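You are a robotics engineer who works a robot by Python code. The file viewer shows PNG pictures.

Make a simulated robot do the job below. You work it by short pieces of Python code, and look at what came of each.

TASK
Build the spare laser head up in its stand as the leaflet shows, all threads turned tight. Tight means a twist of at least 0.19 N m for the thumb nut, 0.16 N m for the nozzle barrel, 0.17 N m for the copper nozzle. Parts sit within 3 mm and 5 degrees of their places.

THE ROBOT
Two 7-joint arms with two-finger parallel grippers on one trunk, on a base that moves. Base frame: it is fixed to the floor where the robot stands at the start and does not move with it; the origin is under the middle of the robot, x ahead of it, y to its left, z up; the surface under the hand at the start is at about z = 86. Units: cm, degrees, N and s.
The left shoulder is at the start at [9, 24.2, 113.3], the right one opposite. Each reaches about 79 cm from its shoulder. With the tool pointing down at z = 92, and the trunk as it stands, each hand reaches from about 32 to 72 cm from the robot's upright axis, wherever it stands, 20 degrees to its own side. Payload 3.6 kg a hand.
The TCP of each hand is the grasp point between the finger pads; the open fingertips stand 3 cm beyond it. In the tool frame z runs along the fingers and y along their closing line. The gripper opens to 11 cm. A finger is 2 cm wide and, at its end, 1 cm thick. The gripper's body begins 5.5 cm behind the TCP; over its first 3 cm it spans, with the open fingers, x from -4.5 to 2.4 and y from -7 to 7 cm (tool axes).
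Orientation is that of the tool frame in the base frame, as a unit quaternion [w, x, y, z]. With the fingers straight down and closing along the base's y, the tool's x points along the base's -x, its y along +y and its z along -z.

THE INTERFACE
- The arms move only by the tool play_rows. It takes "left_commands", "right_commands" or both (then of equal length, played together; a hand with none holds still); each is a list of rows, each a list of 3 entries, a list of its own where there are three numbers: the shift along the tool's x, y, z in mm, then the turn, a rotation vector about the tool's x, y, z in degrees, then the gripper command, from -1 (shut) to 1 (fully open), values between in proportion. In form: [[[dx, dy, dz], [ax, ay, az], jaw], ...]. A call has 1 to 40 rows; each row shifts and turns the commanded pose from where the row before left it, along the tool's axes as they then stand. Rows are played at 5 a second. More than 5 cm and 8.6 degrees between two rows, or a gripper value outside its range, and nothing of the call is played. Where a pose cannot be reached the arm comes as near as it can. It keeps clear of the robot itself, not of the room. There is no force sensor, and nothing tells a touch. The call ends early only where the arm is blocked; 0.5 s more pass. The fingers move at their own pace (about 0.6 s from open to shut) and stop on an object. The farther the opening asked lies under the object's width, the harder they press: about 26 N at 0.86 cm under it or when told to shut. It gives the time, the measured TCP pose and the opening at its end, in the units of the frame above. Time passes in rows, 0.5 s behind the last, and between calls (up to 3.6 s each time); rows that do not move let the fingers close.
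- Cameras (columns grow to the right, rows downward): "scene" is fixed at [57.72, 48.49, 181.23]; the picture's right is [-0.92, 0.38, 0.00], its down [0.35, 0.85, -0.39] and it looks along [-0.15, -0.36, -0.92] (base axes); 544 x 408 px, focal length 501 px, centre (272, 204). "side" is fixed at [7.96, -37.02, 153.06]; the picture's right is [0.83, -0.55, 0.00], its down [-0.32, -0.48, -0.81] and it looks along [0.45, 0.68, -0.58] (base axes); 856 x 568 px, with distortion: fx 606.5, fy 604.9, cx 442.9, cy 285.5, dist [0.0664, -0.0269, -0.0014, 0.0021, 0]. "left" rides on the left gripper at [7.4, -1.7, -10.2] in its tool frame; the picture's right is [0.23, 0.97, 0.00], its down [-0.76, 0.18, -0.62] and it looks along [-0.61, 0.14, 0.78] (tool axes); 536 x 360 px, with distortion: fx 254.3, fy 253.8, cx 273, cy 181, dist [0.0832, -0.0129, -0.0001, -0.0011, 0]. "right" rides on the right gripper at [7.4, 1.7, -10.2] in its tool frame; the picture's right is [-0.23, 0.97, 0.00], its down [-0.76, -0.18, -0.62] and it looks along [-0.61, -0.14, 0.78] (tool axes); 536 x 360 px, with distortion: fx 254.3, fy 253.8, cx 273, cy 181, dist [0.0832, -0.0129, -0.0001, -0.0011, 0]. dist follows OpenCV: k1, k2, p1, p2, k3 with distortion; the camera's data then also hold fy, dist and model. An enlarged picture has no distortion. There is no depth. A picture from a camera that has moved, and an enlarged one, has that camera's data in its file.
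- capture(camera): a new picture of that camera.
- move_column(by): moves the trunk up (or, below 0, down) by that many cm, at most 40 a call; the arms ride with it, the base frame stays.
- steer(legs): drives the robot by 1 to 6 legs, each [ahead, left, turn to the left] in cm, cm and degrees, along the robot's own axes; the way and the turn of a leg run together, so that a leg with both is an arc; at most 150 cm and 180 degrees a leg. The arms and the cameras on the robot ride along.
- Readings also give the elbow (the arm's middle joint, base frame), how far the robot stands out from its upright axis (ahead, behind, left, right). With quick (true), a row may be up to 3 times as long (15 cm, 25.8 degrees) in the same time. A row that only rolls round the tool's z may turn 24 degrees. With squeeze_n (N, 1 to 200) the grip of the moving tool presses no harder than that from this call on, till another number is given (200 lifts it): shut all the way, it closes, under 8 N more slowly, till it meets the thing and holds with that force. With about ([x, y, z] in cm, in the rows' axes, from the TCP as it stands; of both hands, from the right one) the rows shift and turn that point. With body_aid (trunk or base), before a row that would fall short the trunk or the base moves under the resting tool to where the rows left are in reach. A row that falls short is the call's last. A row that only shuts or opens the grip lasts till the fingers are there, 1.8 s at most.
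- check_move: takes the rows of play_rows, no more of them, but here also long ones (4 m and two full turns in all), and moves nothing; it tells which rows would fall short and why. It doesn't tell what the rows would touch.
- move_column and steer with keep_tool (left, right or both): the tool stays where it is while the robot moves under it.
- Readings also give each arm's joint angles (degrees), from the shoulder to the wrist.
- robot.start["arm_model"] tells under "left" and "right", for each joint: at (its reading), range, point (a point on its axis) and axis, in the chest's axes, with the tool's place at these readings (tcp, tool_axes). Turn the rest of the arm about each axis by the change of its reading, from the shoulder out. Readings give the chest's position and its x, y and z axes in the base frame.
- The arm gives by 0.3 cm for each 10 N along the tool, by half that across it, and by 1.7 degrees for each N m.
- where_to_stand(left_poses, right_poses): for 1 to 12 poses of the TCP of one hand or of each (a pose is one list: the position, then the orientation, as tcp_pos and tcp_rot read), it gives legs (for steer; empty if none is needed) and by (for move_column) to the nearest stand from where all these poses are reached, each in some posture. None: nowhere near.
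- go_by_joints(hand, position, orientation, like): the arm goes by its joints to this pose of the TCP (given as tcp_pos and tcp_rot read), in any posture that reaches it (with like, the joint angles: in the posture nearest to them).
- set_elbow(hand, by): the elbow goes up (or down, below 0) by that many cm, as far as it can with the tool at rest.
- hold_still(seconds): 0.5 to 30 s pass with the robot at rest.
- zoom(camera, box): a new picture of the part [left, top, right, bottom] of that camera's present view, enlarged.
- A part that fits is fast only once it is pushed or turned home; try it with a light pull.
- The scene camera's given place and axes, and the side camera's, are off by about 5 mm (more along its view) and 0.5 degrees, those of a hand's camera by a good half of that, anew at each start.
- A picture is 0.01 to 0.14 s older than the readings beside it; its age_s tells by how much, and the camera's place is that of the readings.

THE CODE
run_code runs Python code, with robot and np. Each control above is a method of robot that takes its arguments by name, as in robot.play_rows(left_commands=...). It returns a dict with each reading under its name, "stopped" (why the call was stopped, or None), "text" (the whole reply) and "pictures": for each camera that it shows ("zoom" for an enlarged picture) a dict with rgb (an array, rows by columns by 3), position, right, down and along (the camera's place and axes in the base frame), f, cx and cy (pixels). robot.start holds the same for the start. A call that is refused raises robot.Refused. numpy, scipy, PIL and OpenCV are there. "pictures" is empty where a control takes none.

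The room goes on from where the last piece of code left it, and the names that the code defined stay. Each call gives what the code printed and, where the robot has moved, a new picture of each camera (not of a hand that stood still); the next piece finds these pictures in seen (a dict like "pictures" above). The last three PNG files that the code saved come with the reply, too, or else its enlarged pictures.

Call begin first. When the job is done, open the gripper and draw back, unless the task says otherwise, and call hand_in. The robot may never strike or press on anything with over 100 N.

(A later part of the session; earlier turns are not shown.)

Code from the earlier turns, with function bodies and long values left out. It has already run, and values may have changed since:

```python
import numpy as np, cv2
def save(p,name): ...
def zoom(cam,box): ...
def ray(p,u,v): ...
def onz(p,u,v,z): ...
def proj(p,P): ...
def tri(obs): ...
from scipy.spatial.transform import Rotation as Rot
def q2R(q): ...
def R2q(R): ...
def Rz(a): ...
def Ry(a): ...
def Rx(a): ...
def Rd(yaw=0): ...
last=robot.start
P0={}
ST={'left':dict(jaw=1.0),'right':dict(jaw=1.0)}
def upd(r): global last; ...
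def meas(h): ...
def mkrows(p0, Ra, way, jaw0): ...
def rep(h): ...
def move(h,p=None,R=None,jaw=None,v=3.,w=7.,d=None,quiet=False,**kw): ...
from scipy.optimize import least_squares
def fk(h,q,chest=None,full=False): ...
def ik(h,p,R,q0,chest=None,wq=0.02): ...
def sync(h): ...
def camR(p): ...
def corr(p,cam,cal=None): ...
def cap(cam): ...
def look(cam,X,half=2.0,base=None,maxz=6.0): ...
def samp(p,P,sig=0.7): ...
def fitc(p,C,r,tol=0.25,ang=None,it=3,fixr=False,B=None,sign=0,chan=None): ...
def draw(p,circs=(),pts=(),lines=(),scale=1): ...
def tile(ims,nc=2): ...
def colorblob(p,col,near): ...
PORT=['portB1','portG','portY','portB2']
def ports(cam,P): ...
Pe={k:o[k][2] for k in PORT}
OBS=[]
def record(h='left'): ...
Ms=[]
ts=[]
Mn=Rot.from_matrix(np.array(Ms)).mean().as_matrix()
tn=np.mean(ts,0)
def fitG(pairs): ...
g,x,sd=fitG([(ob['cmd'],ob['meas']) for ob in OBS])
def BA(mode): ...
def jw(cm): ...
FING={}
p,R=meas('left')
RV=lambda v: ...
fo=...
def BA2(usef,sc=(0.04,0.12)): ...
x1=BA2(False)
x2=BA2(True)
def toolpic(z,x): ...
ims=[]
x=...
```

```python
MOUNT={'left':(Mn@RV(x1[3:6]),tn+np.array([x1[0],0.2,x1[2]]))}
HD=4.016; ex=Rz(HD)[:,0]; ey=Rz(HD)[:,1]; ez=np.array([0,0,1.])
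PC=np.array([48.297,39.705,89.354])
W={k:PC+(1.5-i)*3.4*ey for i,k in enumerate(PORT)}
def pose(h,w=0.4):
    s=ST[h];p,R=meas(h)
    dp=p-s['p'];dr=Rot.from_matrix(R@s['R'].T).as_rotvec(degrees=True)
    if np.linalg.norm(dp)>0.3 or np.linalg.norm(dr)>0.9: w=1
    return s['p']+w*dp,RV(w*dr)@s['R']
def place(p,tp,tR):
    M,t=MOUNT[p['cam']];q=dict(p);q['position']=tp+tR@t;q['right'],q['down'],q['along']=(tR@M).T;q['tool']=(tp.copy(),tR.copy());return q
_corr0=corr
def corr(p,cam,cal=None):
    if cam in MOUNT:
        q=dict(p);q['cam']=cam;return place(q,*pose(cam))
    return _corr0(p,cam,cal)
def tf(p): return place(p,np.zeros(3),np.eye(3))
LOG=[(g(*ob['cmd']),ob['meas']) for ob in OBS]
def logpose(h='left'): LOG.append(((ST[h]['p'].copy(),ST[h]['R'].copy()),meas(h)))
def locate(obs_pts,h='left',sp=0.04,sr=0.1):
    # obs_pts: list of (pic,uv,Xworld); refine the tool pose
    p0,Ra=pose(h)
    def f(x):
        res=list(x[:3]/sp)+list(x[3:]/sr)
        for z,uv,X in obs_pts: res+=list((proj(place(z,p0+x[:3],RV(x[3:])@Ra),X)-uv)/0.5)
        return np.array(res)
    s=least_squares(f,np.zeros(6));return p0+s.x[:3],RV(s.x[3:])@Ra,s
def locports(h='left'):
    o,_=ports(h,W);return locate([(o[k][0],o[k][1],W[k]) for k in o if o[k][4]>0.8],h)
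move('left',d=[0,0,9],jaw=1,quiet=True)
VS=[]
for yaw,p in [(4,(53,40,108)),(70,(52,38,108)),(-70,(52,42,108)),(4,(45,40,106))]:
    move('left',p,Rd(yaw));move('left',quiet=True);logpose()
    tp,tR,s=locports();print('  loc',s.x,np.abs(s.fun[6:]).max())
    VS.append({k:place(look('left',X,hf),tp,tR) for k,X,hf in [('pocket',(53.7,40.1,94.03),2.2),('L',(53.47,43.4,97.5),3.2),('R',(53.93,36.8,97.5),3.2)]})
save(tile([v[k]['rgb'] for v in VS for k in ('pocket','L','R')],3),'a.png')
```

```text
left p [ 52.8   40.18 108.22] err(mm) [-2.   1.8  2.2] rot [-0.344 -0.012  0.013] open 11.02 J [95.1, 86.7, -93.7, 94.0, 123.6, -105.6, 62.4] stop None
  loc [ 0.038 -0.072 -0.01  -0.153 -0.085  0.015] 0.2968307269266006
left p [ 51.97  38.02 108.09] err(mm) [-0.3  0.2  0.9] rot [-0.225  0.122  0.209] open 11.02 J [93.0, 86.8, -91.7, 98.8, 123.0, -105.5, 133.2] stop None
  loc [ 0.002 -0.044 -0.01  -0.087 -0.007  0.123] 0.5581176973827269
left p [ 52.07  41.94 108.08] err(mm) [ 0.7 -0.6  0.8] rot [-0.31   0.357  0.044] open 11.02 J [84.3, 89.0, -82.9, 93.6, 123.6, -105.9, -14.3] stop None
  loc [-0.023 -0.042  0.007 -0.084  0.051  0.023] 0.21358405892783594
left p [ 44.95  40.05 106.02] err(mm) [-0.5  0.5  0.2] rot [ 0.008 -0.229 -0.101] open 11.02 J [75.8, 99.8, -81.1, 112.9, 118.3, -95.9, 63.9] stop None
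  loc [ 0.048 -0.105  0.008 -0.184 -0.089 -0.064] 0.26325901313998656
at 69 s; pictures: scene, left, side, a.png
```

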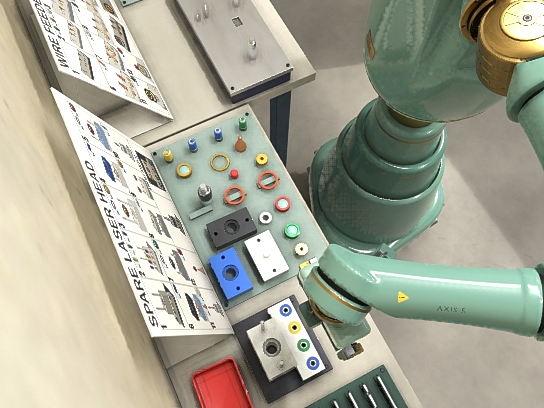

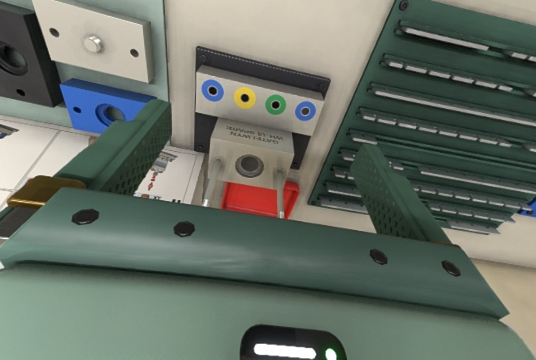

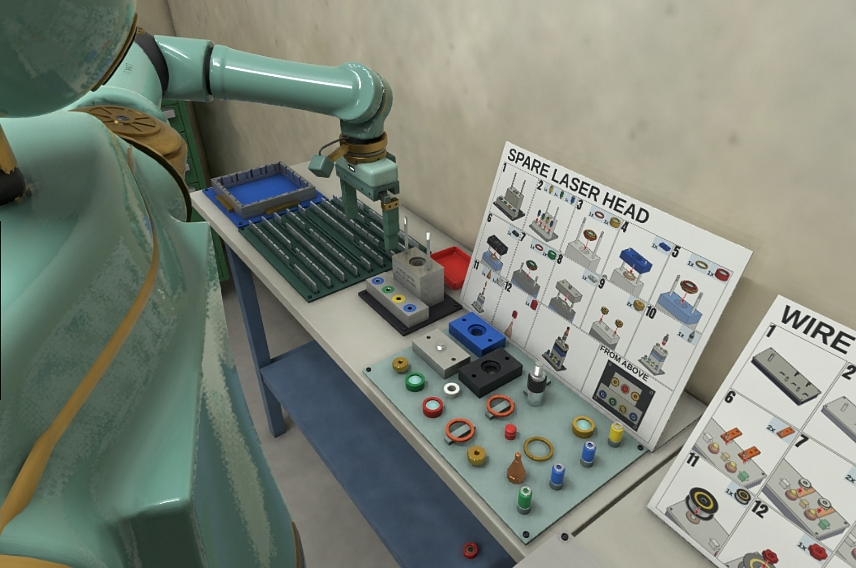

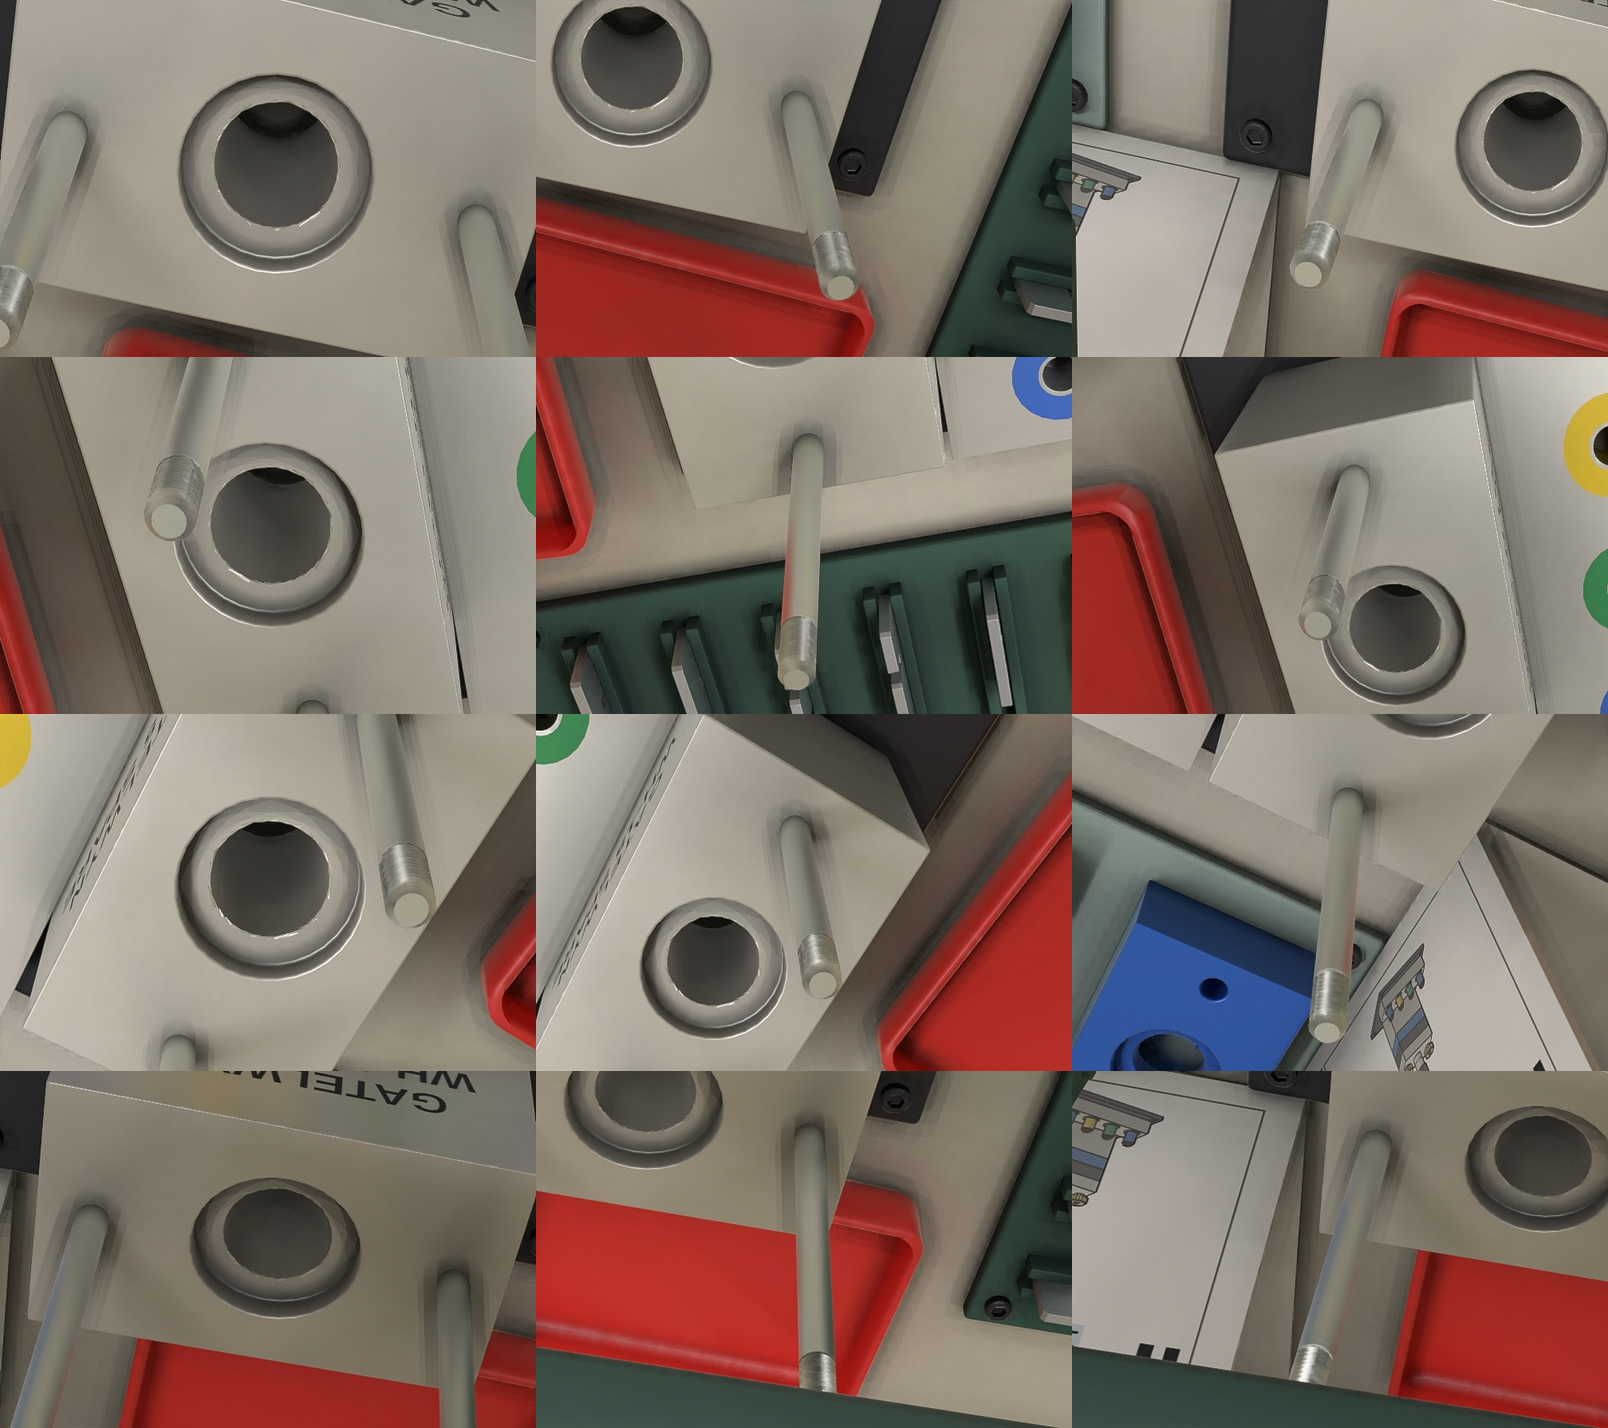

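```python
def multi(pics,C,r,tol=0.2,ang=None,show=None,**kw):
    C=np.array(C,float)
    for k in range(2):
        F=[fitc(p,C,r,tol/(1+k),ang=ang,**kw) for p in pics]
        C,e=tri([(p,*proj(p,f[0])) for p,f in zip(pics,F)]);r=np.median([f[1] for f in F])
    F=[fitc(p,C,r,tol/3,ang=ang,**kw) for p in pics];r=np.median([f[1] for f in F])
    print(show or '',C,'r',round(r,3),'e',np.array(e),'q',[round(f[2],2) for f in F])
    return C,r
pk=[v['pocket'] for v in VS]
C,e=tri([(pk[0],276,173),(pk[1],268,535-357),(pk[2],270,889-714),(pk[3],276,1247-1071)]);print(C,e)
Cp,rp=multi(pk,C,1.52,0.1,show='pocket')
C,e=tri([(pk[0],276,164),(pk[1],271,525-357),(pk[2],269,880-714),(pk[3],277,1236-1071)]);print(C,e)
Cb,rb=multi(pk,C,1.0,0.1,show='bore')
C,e=tri([(VS[0]['L'],840-536,287),(VS[1]['L'],796-536,679-357),(VS[2]['L'],822-536,982-714)]);print(C,e)
CL,rl=multi([v['L'] for v in VS[:3]],C,0.19,0.05,show='L')
C,e=tri([(VS[0]['R'],1307-1072,273),(VS[1]['R'],1317-1072,624-357),(VS[2]['R'],1327-1072,1031-714)]);print(C,e)
CR,rr=multi([v['R'] for v in VS[:3]],C,0.19,0.05,show='R')
for X in (Cp,Cb,CL,CR): print(Rz(HD).T@(X-PC))
save(tile([draw(p,[(Cp,rp),(Cb,rb)],scale=1.5) for p in pk]),'a.png')
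```

```text
[53.687 40.088 94.013] [0.022043688844780075, 0.02067701689830138, 0.011877100941094667, 0.013089205798762884]
pocket [53.685 40.085 94.12 ] r 1.551 e [0.016 0.011 0.014 0.007] q [1.0, 1.0, 1.0, 1.0]
[53.666 40.078 93.663] [0.022527132637575286, 0.030695423157760464, 0.003393399838245199, 0.031173369214188153]
bore [53.682 40.084 93.63 ] r 0.998 e [0.012 0.011 0.011 0.006] q [1.0, 1.0, 1.0, 1.0]
[ 53.432  43.394 101.644] [0.030831415022019023, 0.030984633349504218, 0.036512071667242296]
L [ 53.433  43.383 101.684] r 0.198 e [0.039 0.032 0.029] q [1.0, 1.0, 1.0]
[ 53.901  36.784 101.649] [0.016127663182986116, 0.01809960224568543, 0.024505021938724735]
R [ 53.895  36.788 101.687] r 0.198 e [0.027 0.02  0.026] q [1.0, 1.0, 1.0]
[5.401 0.001 4.766]
[5.399 0.001 4.276]
[ 5.381  3.309 12.33 ]
[ 5.38  -3.302 12.333]
at 69 s; pictures: a.png
```

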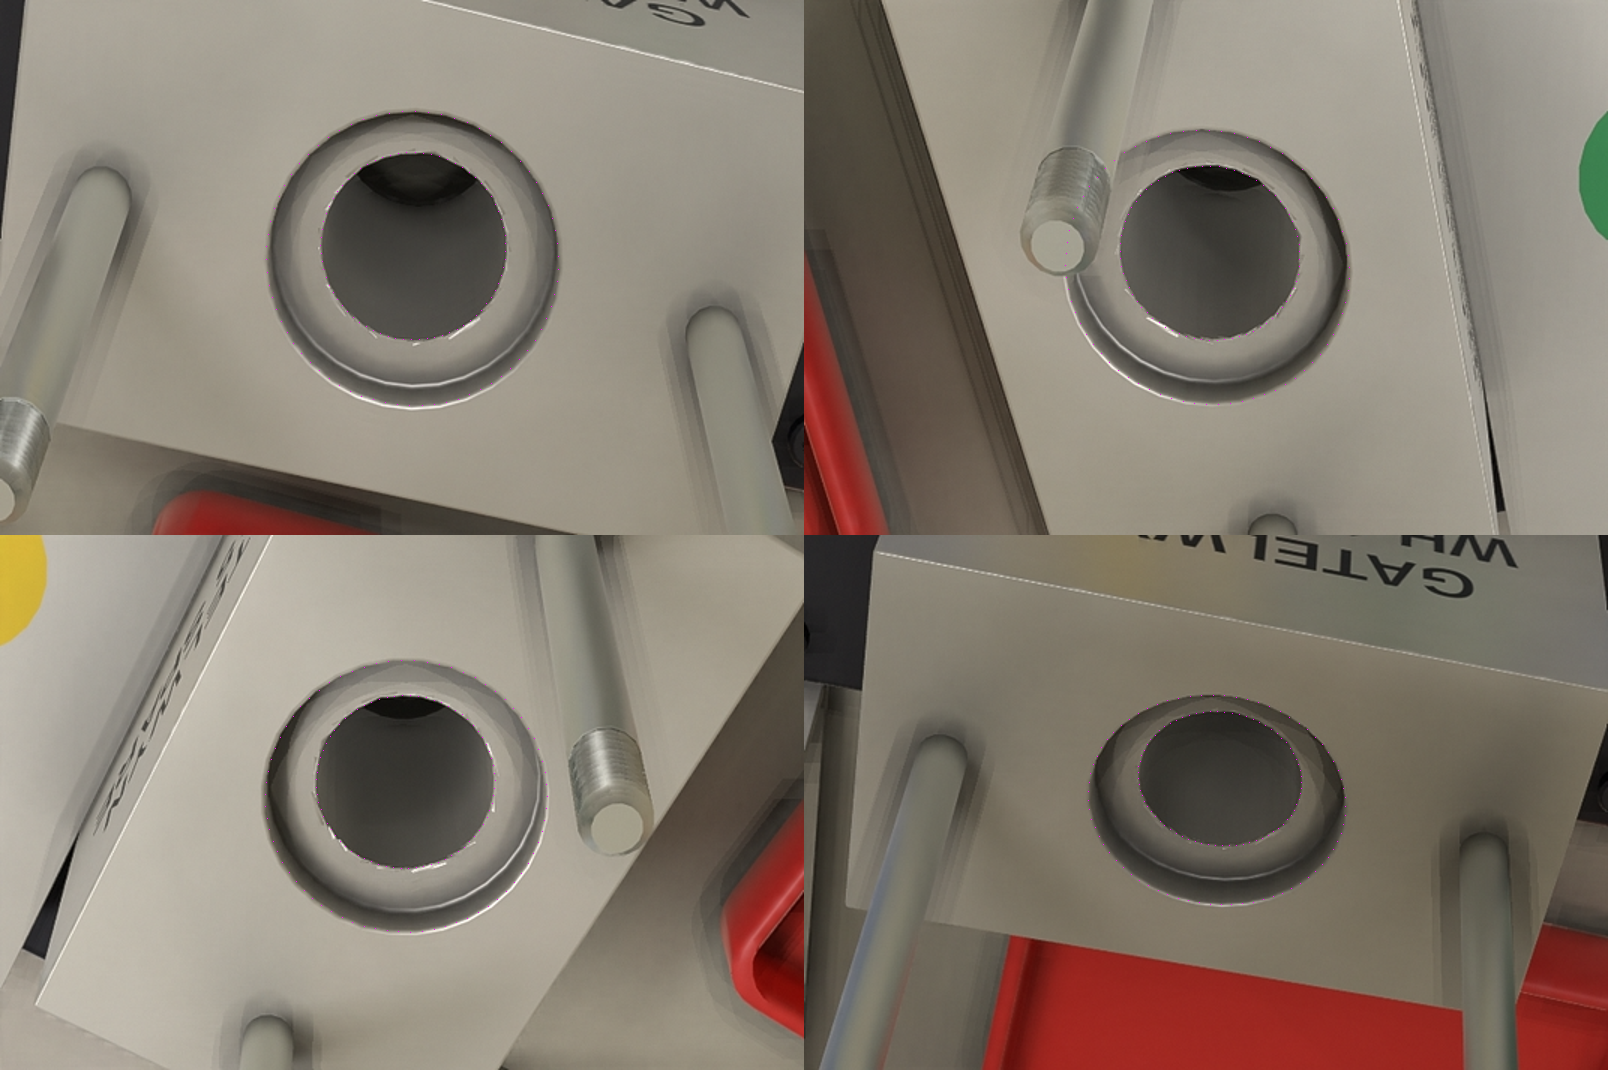

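```python
AX=PC+5.4*ex; ZB=94.13
W['pocket']=np.r_[AX[:2],ZB];W['postL']=np.r_[(AX+3.3*ey)[:2],101.68];W['postR']=np.r_[(AX-3.3*ey)[:2],101.68]
# calibrate fixed cameras roughly from the stand for first guesses
off=np.array([0.2,0.88,-1.13])
names=['fitG','fitB1','fitB2','fitY','nozzle','nut1','ringGold','lensGold','cap','ringO1','ringO2','barrel','lensRed','lensGreen','nut2','ceramic','black','blue','greytop','trayscrew1','trayscrew2','trayscrew3']
G0={k:P0[k]+off for k in P0}
def visible(b,X):
    tp,tR=b['tool'];T=tR.T@(X-tp);c=MOUNT['left'][1];d=T-c
    a=c+d*(3-c[2])/d[2]
    u,v=proj(b,X)
    return 35<u<500 and 25<v<190 and (abs(a[1])<4.6 or a[0]>2.2)
TV={k:[] for k in names}
move('left',d=[0,0,2],quiet=True)
for yaw,p in [(4,(47,22,106)),(50,(48,18,105)),(-50,(49,20,105)),(4,(48,8,105)),(-50,(51,2,105)),(-90,(50,-3,105)),(4,(51,-2,105)),(4,(43,-1,105)),(40,(48,2,105))]:
    r=move('left',p,Rd(yaw));move('left',quiet=True);logpose()
    if np.linalg.norm(meas('left')[0]-p)>1: print(r['text']);break
    b=cap('left')
    for k in names:
        if visible(b,G0[k]): TV[k].append(look('left',G0[k]-[0,0,0.8],5.0 if k in('black','blue','greytop','barrel') else 2.8,b))
print({k:len(v) for k,v in TV.items()})
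save(cap('left'),'a.png')
```

```text
left p [ 47.04  21.98 106.25] err(mm) [ 0.4 -0.2  2.5] rot [-0.107 -0.233 -0.331] open 11.02 J [79.6, 74.2, -80.6, 119.2, 117.9, -106.3, 99.9] stop None
left p [ 47.91  18.04 105.16] err(mm) [-0.9  0.4  1.6] rot [-0.145  0.312 -0.049] open 11.02 J [82.4, 66.6, -85.2, 115.8, 116.6, -104.9, 149.8] stop None
left p [ 49.08  19.96 105.13] err(mm) [ 0.8 -0.4  1.3] rot [-0.111  0.305 -0.207] open 11.02 J [73.5, 68.0, -74.3, 113.5, 117.1, -109.3, 47.0] stop None
left p [ 48.1    7.89 105.16] err(mm) [ 1.  -1.1  1.6] rot [ 0.107  0.233 -0.101] open 11.02 J [83.3, 48.8, -85.3, 110.0, 117.2, -108.6, 117.3] stop None
left p [ 50.97   1.89 105.13] err(mm) [-0.3 -1.1  1.3] rot [-0.055  0.152  0.098] open 11.02 J [79.8, 36.5, -79.0, 96.7, 117.2, -115.0, 64.5] stop None
left p [ 49.88  -3.23 105.18] err(mm) [-1.2 -2.3  1.8] rot [ 0.081  0.081 -0.162] open 11.02 J [77.8, 27.5, -75.6, 92.1, 116.8, -120.0, 30.2] stop None
left p [ 51.14  -1.97 105.19] err(mm) [1.4 0.3 1.9] rot [ 0.115  0.004 -0.101] open 11.02 J [88.3, 30.4, -89.8, 91.7, 118.5, -106.0, 116.6] stop None
left p [ 42.85  -0.84 105.27] err(mm) [-1.5  1.6  2.7] rot [ 0.004 -0.115 -0.331] open 11.02 J [88.4, 34.5, -91.9, 111.2, 117.0, -105.3, 131.7] stop None
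left p [ 47.94   1.92 105.29] err(mm) [-0.6 -0.8  2.9] rot [-0.186  0.176 -0.014] open 11.02 J [91.8, 38.7, -95.4, 104.3, 117.8, -100.7, 154.5] stop None
{'fitG': 3, 'fitB1': 3, 'fitB2': 5, 'fitY': 4, 'nozzle': 2, 'nut1': 2, 'ringGold': 5, 'lensGold': 5, 'cap': 4, 'ringO1': 2, 'ringO2': 6, 'barrel': 3, 'lensRed': 3, 'lensGreen': 3, 'nut2': 3, 'ceramic': 6, 'black': 6, 'blue': 3, 'greytop': 4, 'trayscrew1': 1, 'trayscrew2': 0, 'trayscrew3': 4}
at 92 s; pictures: scene, left, side, a.png
```

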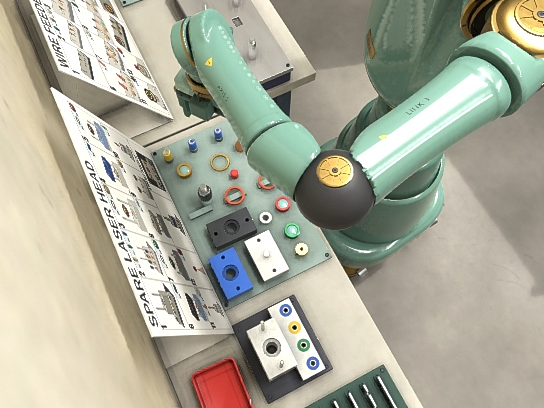

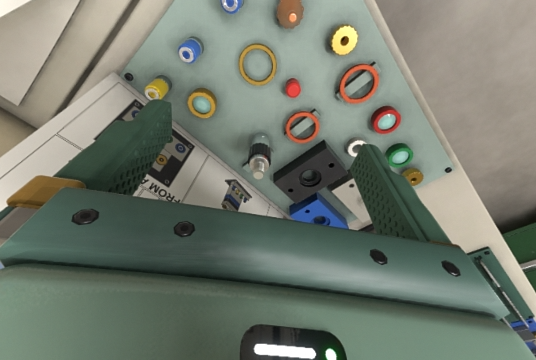

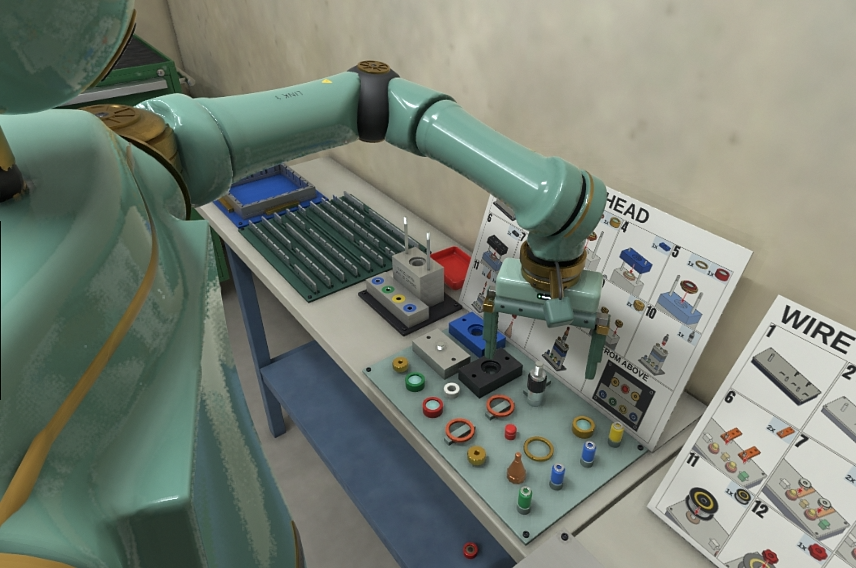

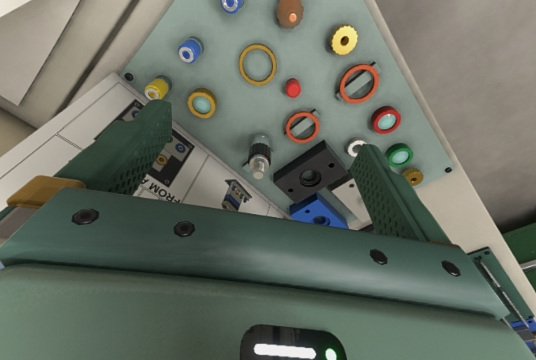

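```python
def crop(im,w=357): 
    x0=(im.shape[1]-w)//2; return im[:357,x0:x0+w]
def sheet(keys,n=4):
    ims=[]
    for k in keys:
        L=TV[k][:n]
        ims+=[crop(draw(p,pts=[G0[k]])) for p in L]+[np.zeros((357,357,3),np.uint8)]*(n-len(L))
    return tile(ims,n)
save(sheet(['fitG','fitB2','fitY','nozzle']),'a.png')
save(sheet(['nut1','lensGold','cap','ringGold']),'b.png')
save(sheet(['ringO2','ceramic','barrel','lensRed']),'c.png')
```

```text
at 92 s; pictures: a.png, b.png, c.png
```

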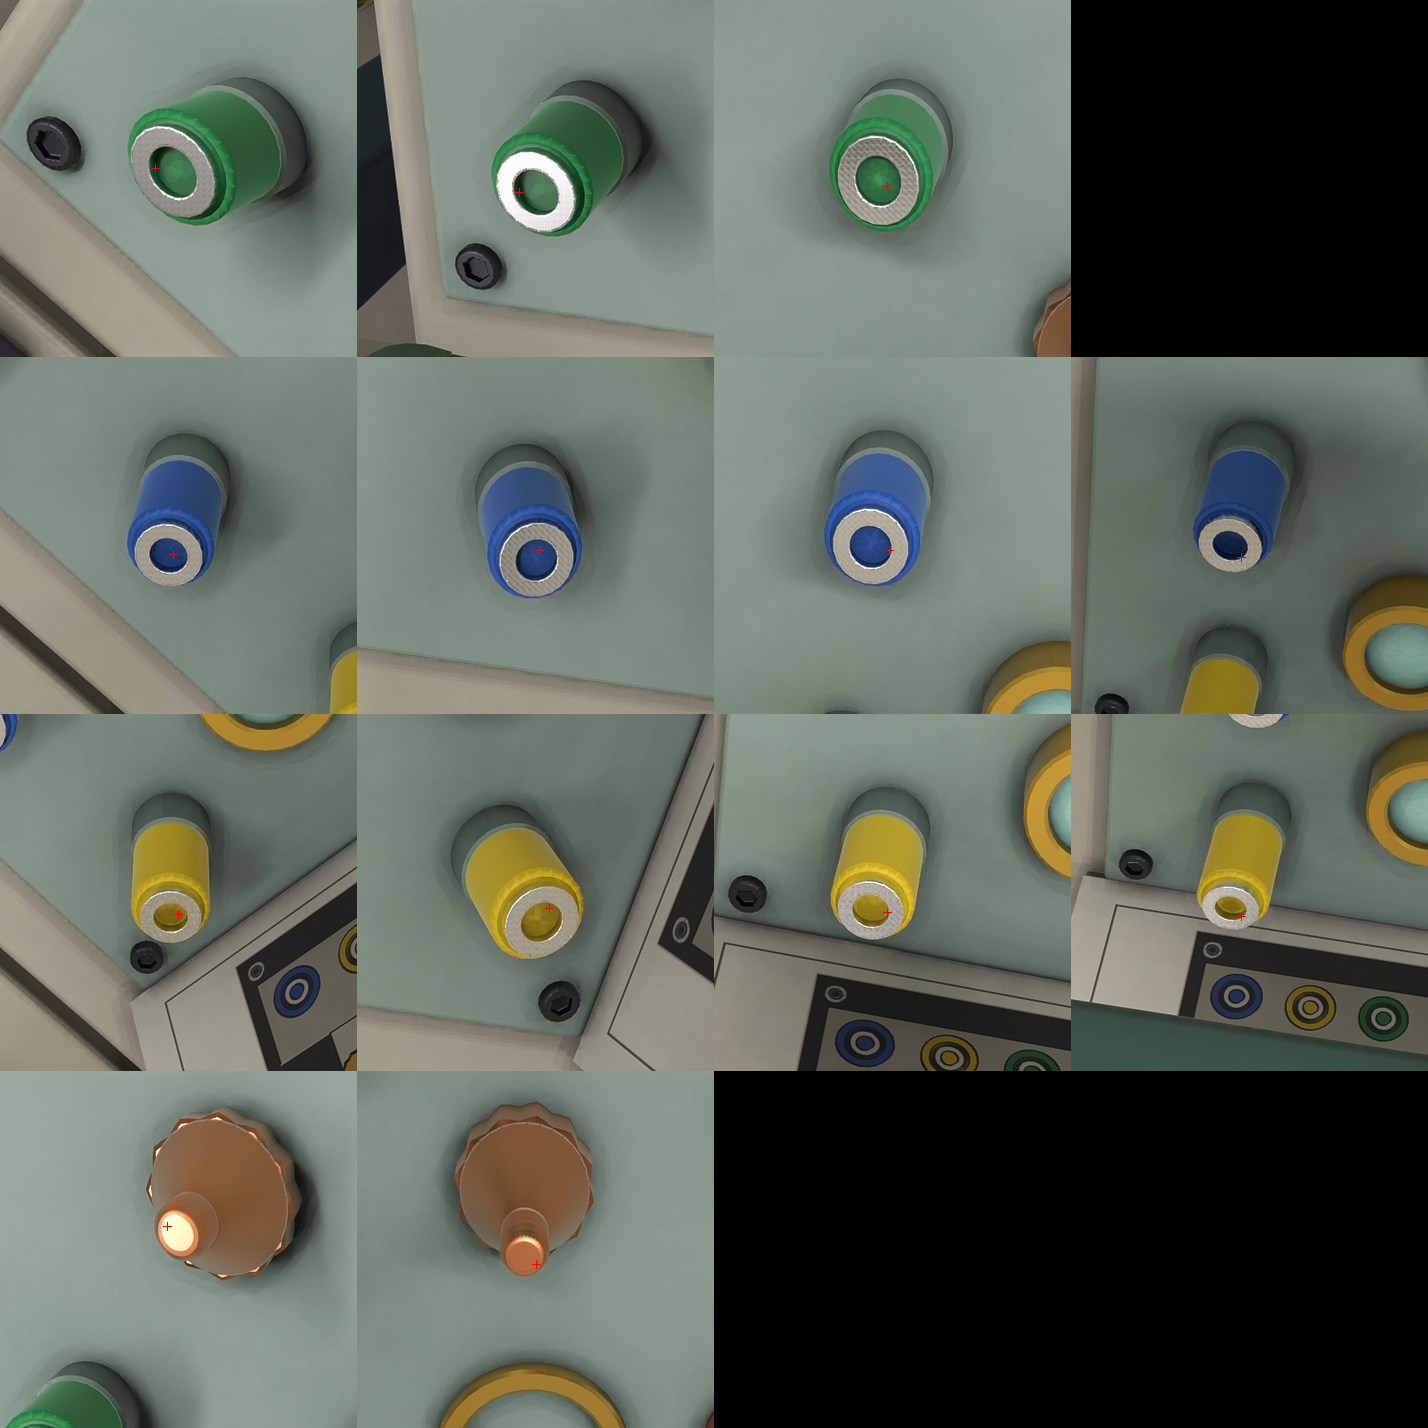

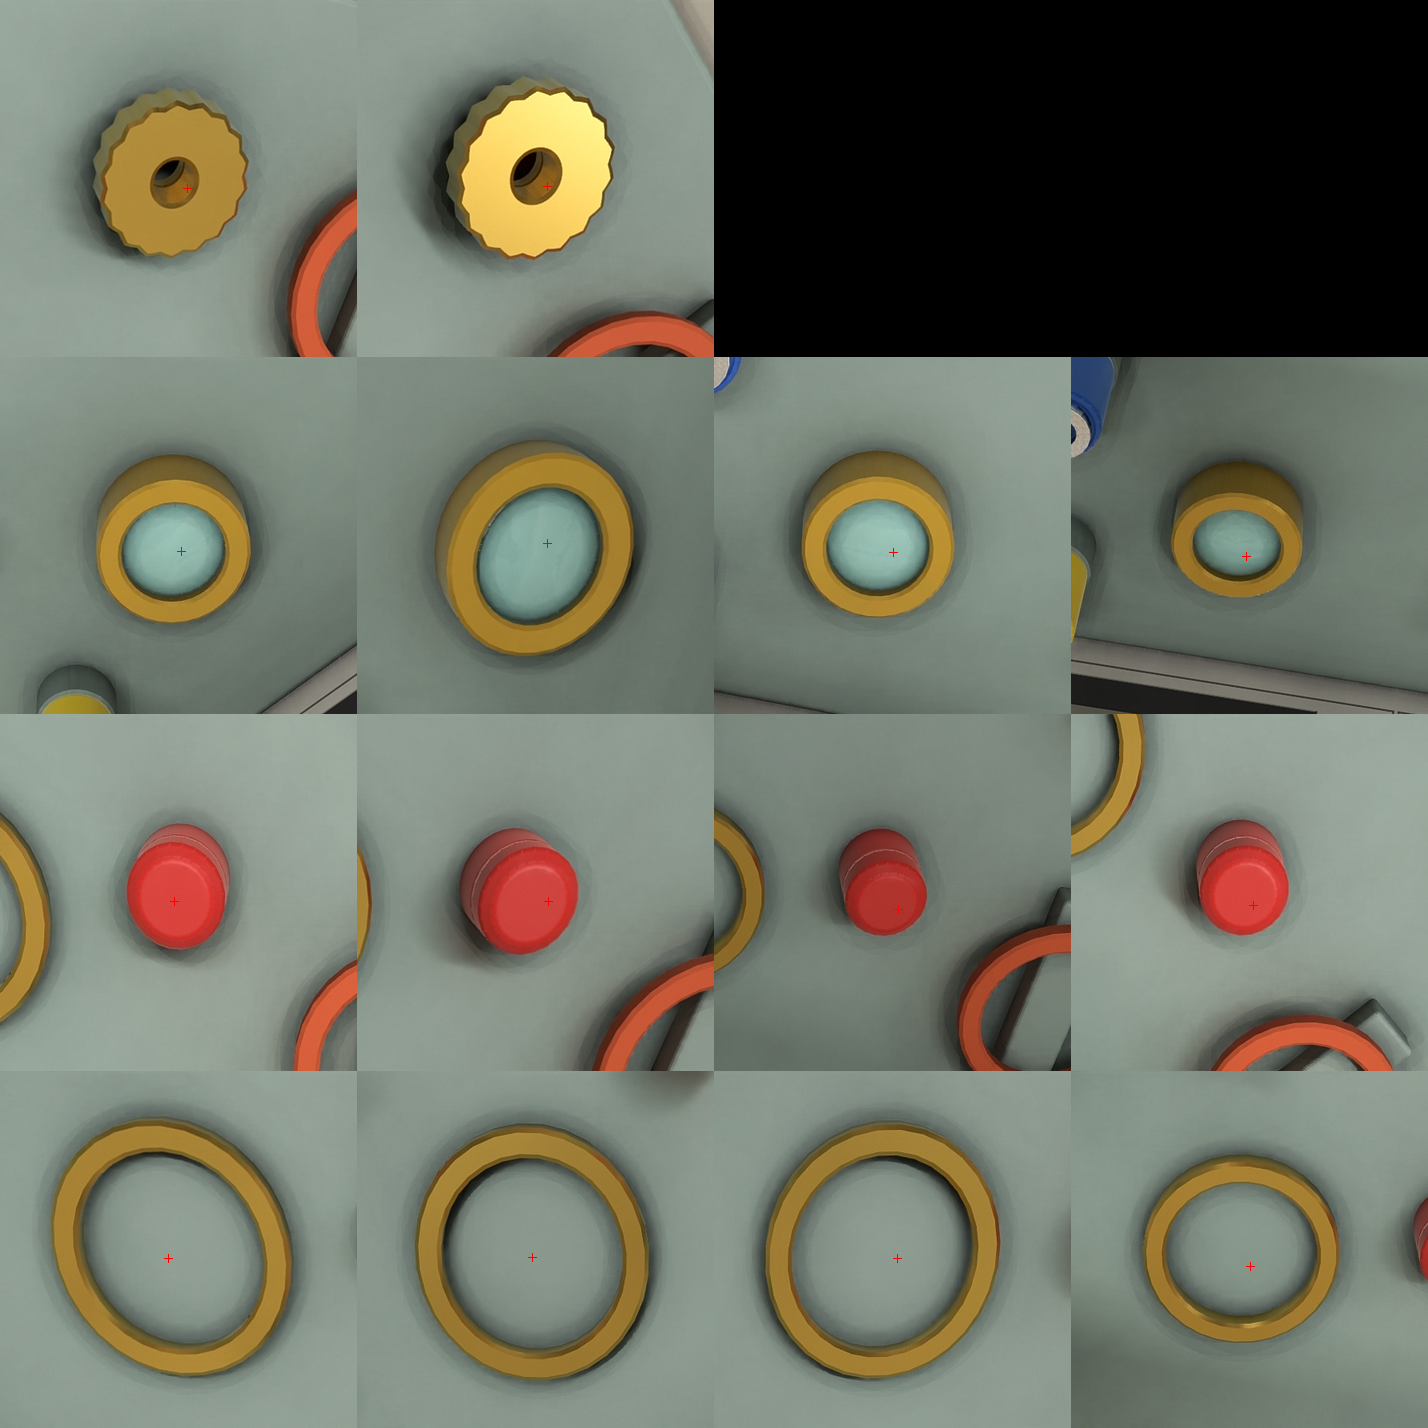

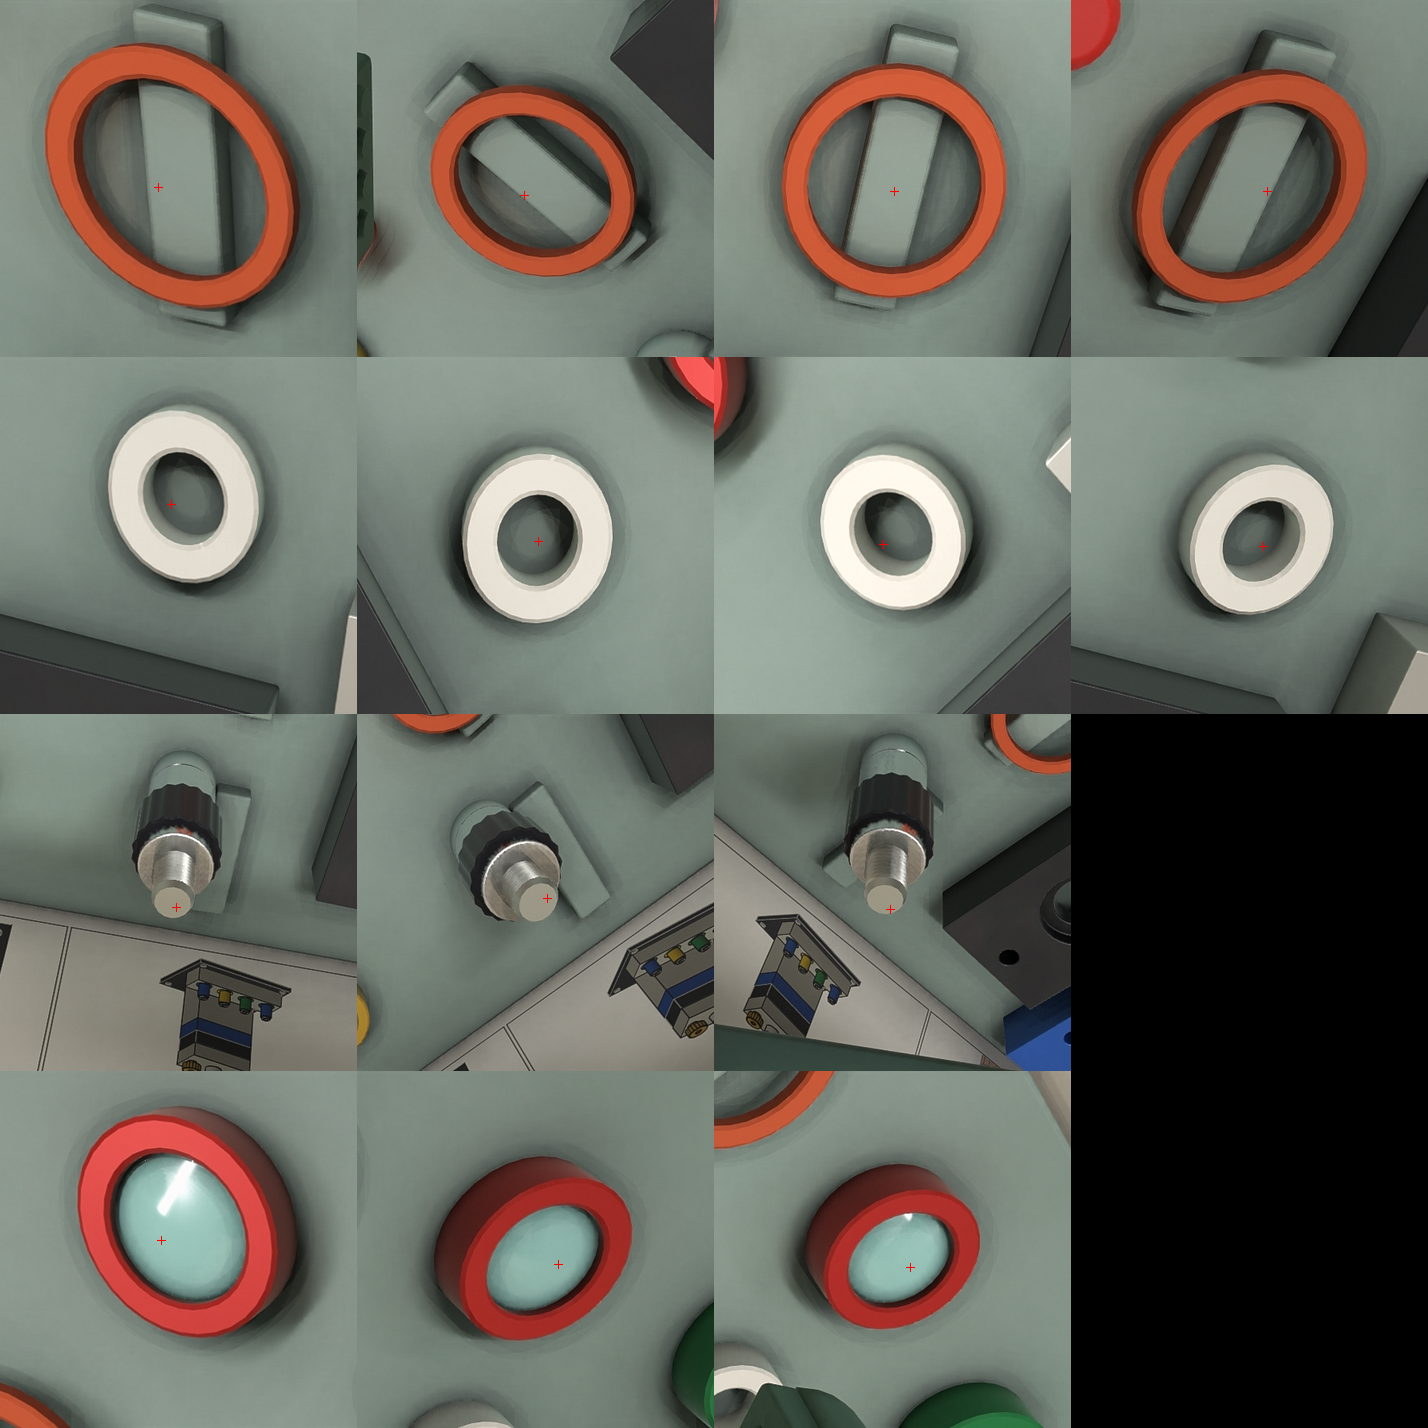

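```python
def pick(k,uvs):
    return tri([(p,u%357+89,v%357) for p,(u,v) in zip(TV[k],uvs)])[0]
PT={};RAD={}
def do(k,C,r,tol=0.1):
    PT[k],RAD[k]=multi(TV[k],C,r,tol,show=k)
do('fitG',pick('fitG',[(173,172),(536,192),(878,180)]),0.68)
do('fitB2',pick('fitB2',[(168,554),(536,560),(870,546),(1230,545)]),0.68)
do('fitY',pick('fitY',[(171,915),(542,921),(871,909),(1230,907)]),0.68)
do('fitB1',(2*PT['fitG']+PT['fitY'])/3,0.68,0.15)
do('nozzle',pick('nozzle',[(178,1232),(524,1256)]),0.3,0.06)
do('nut1',pick('nut1',[(175,182),(536,177)]),0.42)
do('lensGold',pick('lensGold',[(173,551),(540,554),(878,547),(1237,545)]),1.0)
do('cap',pick('cap',[(176,895),(528,900),(886,898),(1244,892)]),0.75)
do('ringGold',pick('ringGold',[(171,1249),(532,1252),(883,1250),(1241,1252)]),1.95)
do('ringO2',pick('ringO2',[(169,177),(530,183),(894,181),(1254,188)]),1.95)
do('ceramic',pick('ceramic',[(184,497),(538,540),(892,532),(1263,538)]),0.6)
do('barrel',pick('barrel',[(172,901),(536,901),(886,898)]),0.42)
do('lensRed',pick('lensRed',[(178,1225),(546,1258),(902,1253)]),1.0)
for k in PT: print(k,PT[k]-G0[k])
save(sheet(['lensGreen','nut2','ringO1','fitB1']),'a.png')
save(sheet(['black','blue','greytop','trayscrew3']),'b.png')
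save(tile([crop(draw(TV[k][0],[(PT[k],RAD[k])])) for k in PT],5),'c.png')
```

```text
fitG [41.413 -4.841 90.231] r 0.612 e [0.025 0.02  0.035] q [1.0, 1.0, 1.0]
fitB2 [52.846 -4.065 90.228] r 0.614 e [0.026 0.039 0.089 0.009 0.033] q [1.0, 1.0, 1.0, 1.0, 1.0]
fitY [58.314 -3.691 90.232] r 0.616 e [0.023 0.042 0.068 0.026] q [1.0, 1.0, 1.0, 1.0]
fitB1 [47.068 -4.456 90.236] r 0.613 e [0.025 0.018 0.017] q [1.0, 1.0, 1.0]
nozzle [43.641 -0.684 91.112] r 0.301 e [0.013 0.013] q [1.0, 1.0]
nut1 [40.824  4.121 88.299] r 0.404 e [0.01 0.01] q [1.0, 1.0]
lensGold [56.293  0.221 87.903] r 1.015 e [0.022 0.026 0.03  0.001 0.033] q [1.0, 1.0, 1.0, 1.0, 1.0]
cap [47.273  5.038 87.882] r 0.802 e [0.04  0.047 0.047 0.052] q [1.0, 1.0, 1.0, 1.0]
ringGold [48.967  1.034 86.902] r 1.931 e [0.048 0.028 0.022 0.034 0.04 ] q [1.0, 1.0, 1.0, 1.0, 1.0]
ringO2 [48.925  9.529 87.63 ] r 1.995 e [0.075 0.035 0.063 0.079 0.067 0.006] q [1.0, 1.0, 1.0, 1.0, 1.0, 1.0]
ceramic [44.964 16.299 87.49 ] r 0.647 e [0.059 0.016 0.025 0.035 0.055 0.061] q [1.0, 1.0, 1.0, 1.0, 1.0, 1.0]
barrel [54.353  8.185 94.086] r 0.497 e [0.064 0.056 0.011] q [1.0, 1.0, 1.0]
lensRed [40.74  14.873 87.631] r 0.954 e [0.036 0.056 0.024] q [1.0, 1.0, 1.0]
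fitG [ 0.085 -0.171 -0.666]
fitB2 [ 0.094 -0.29  -0.436]
fitY [ 0.101 -0.304 -0.275]
fitB1 [ 0.058 -0.241 -0.499]
nozzle [ 0.069 -0.16  -0.462]
nut1 [ 0.044 -0.137 -0.383]
lensGold [ 0.076 -0.253 -0.415]
cap [ 0.155 -0.054 -0.845]
ringGold [ 0.124 -0.129 -0.636]
ringO2 [ 0.114 -0.014 -0.534]
ceramic [ 0.03   0.08  -0.532]
barrel [ 0.098 -0.169 -0.371]
lensRed [ 0.077  0.099 -0.677]
at 92 s; pictures: a.png, b.png, c.png
```

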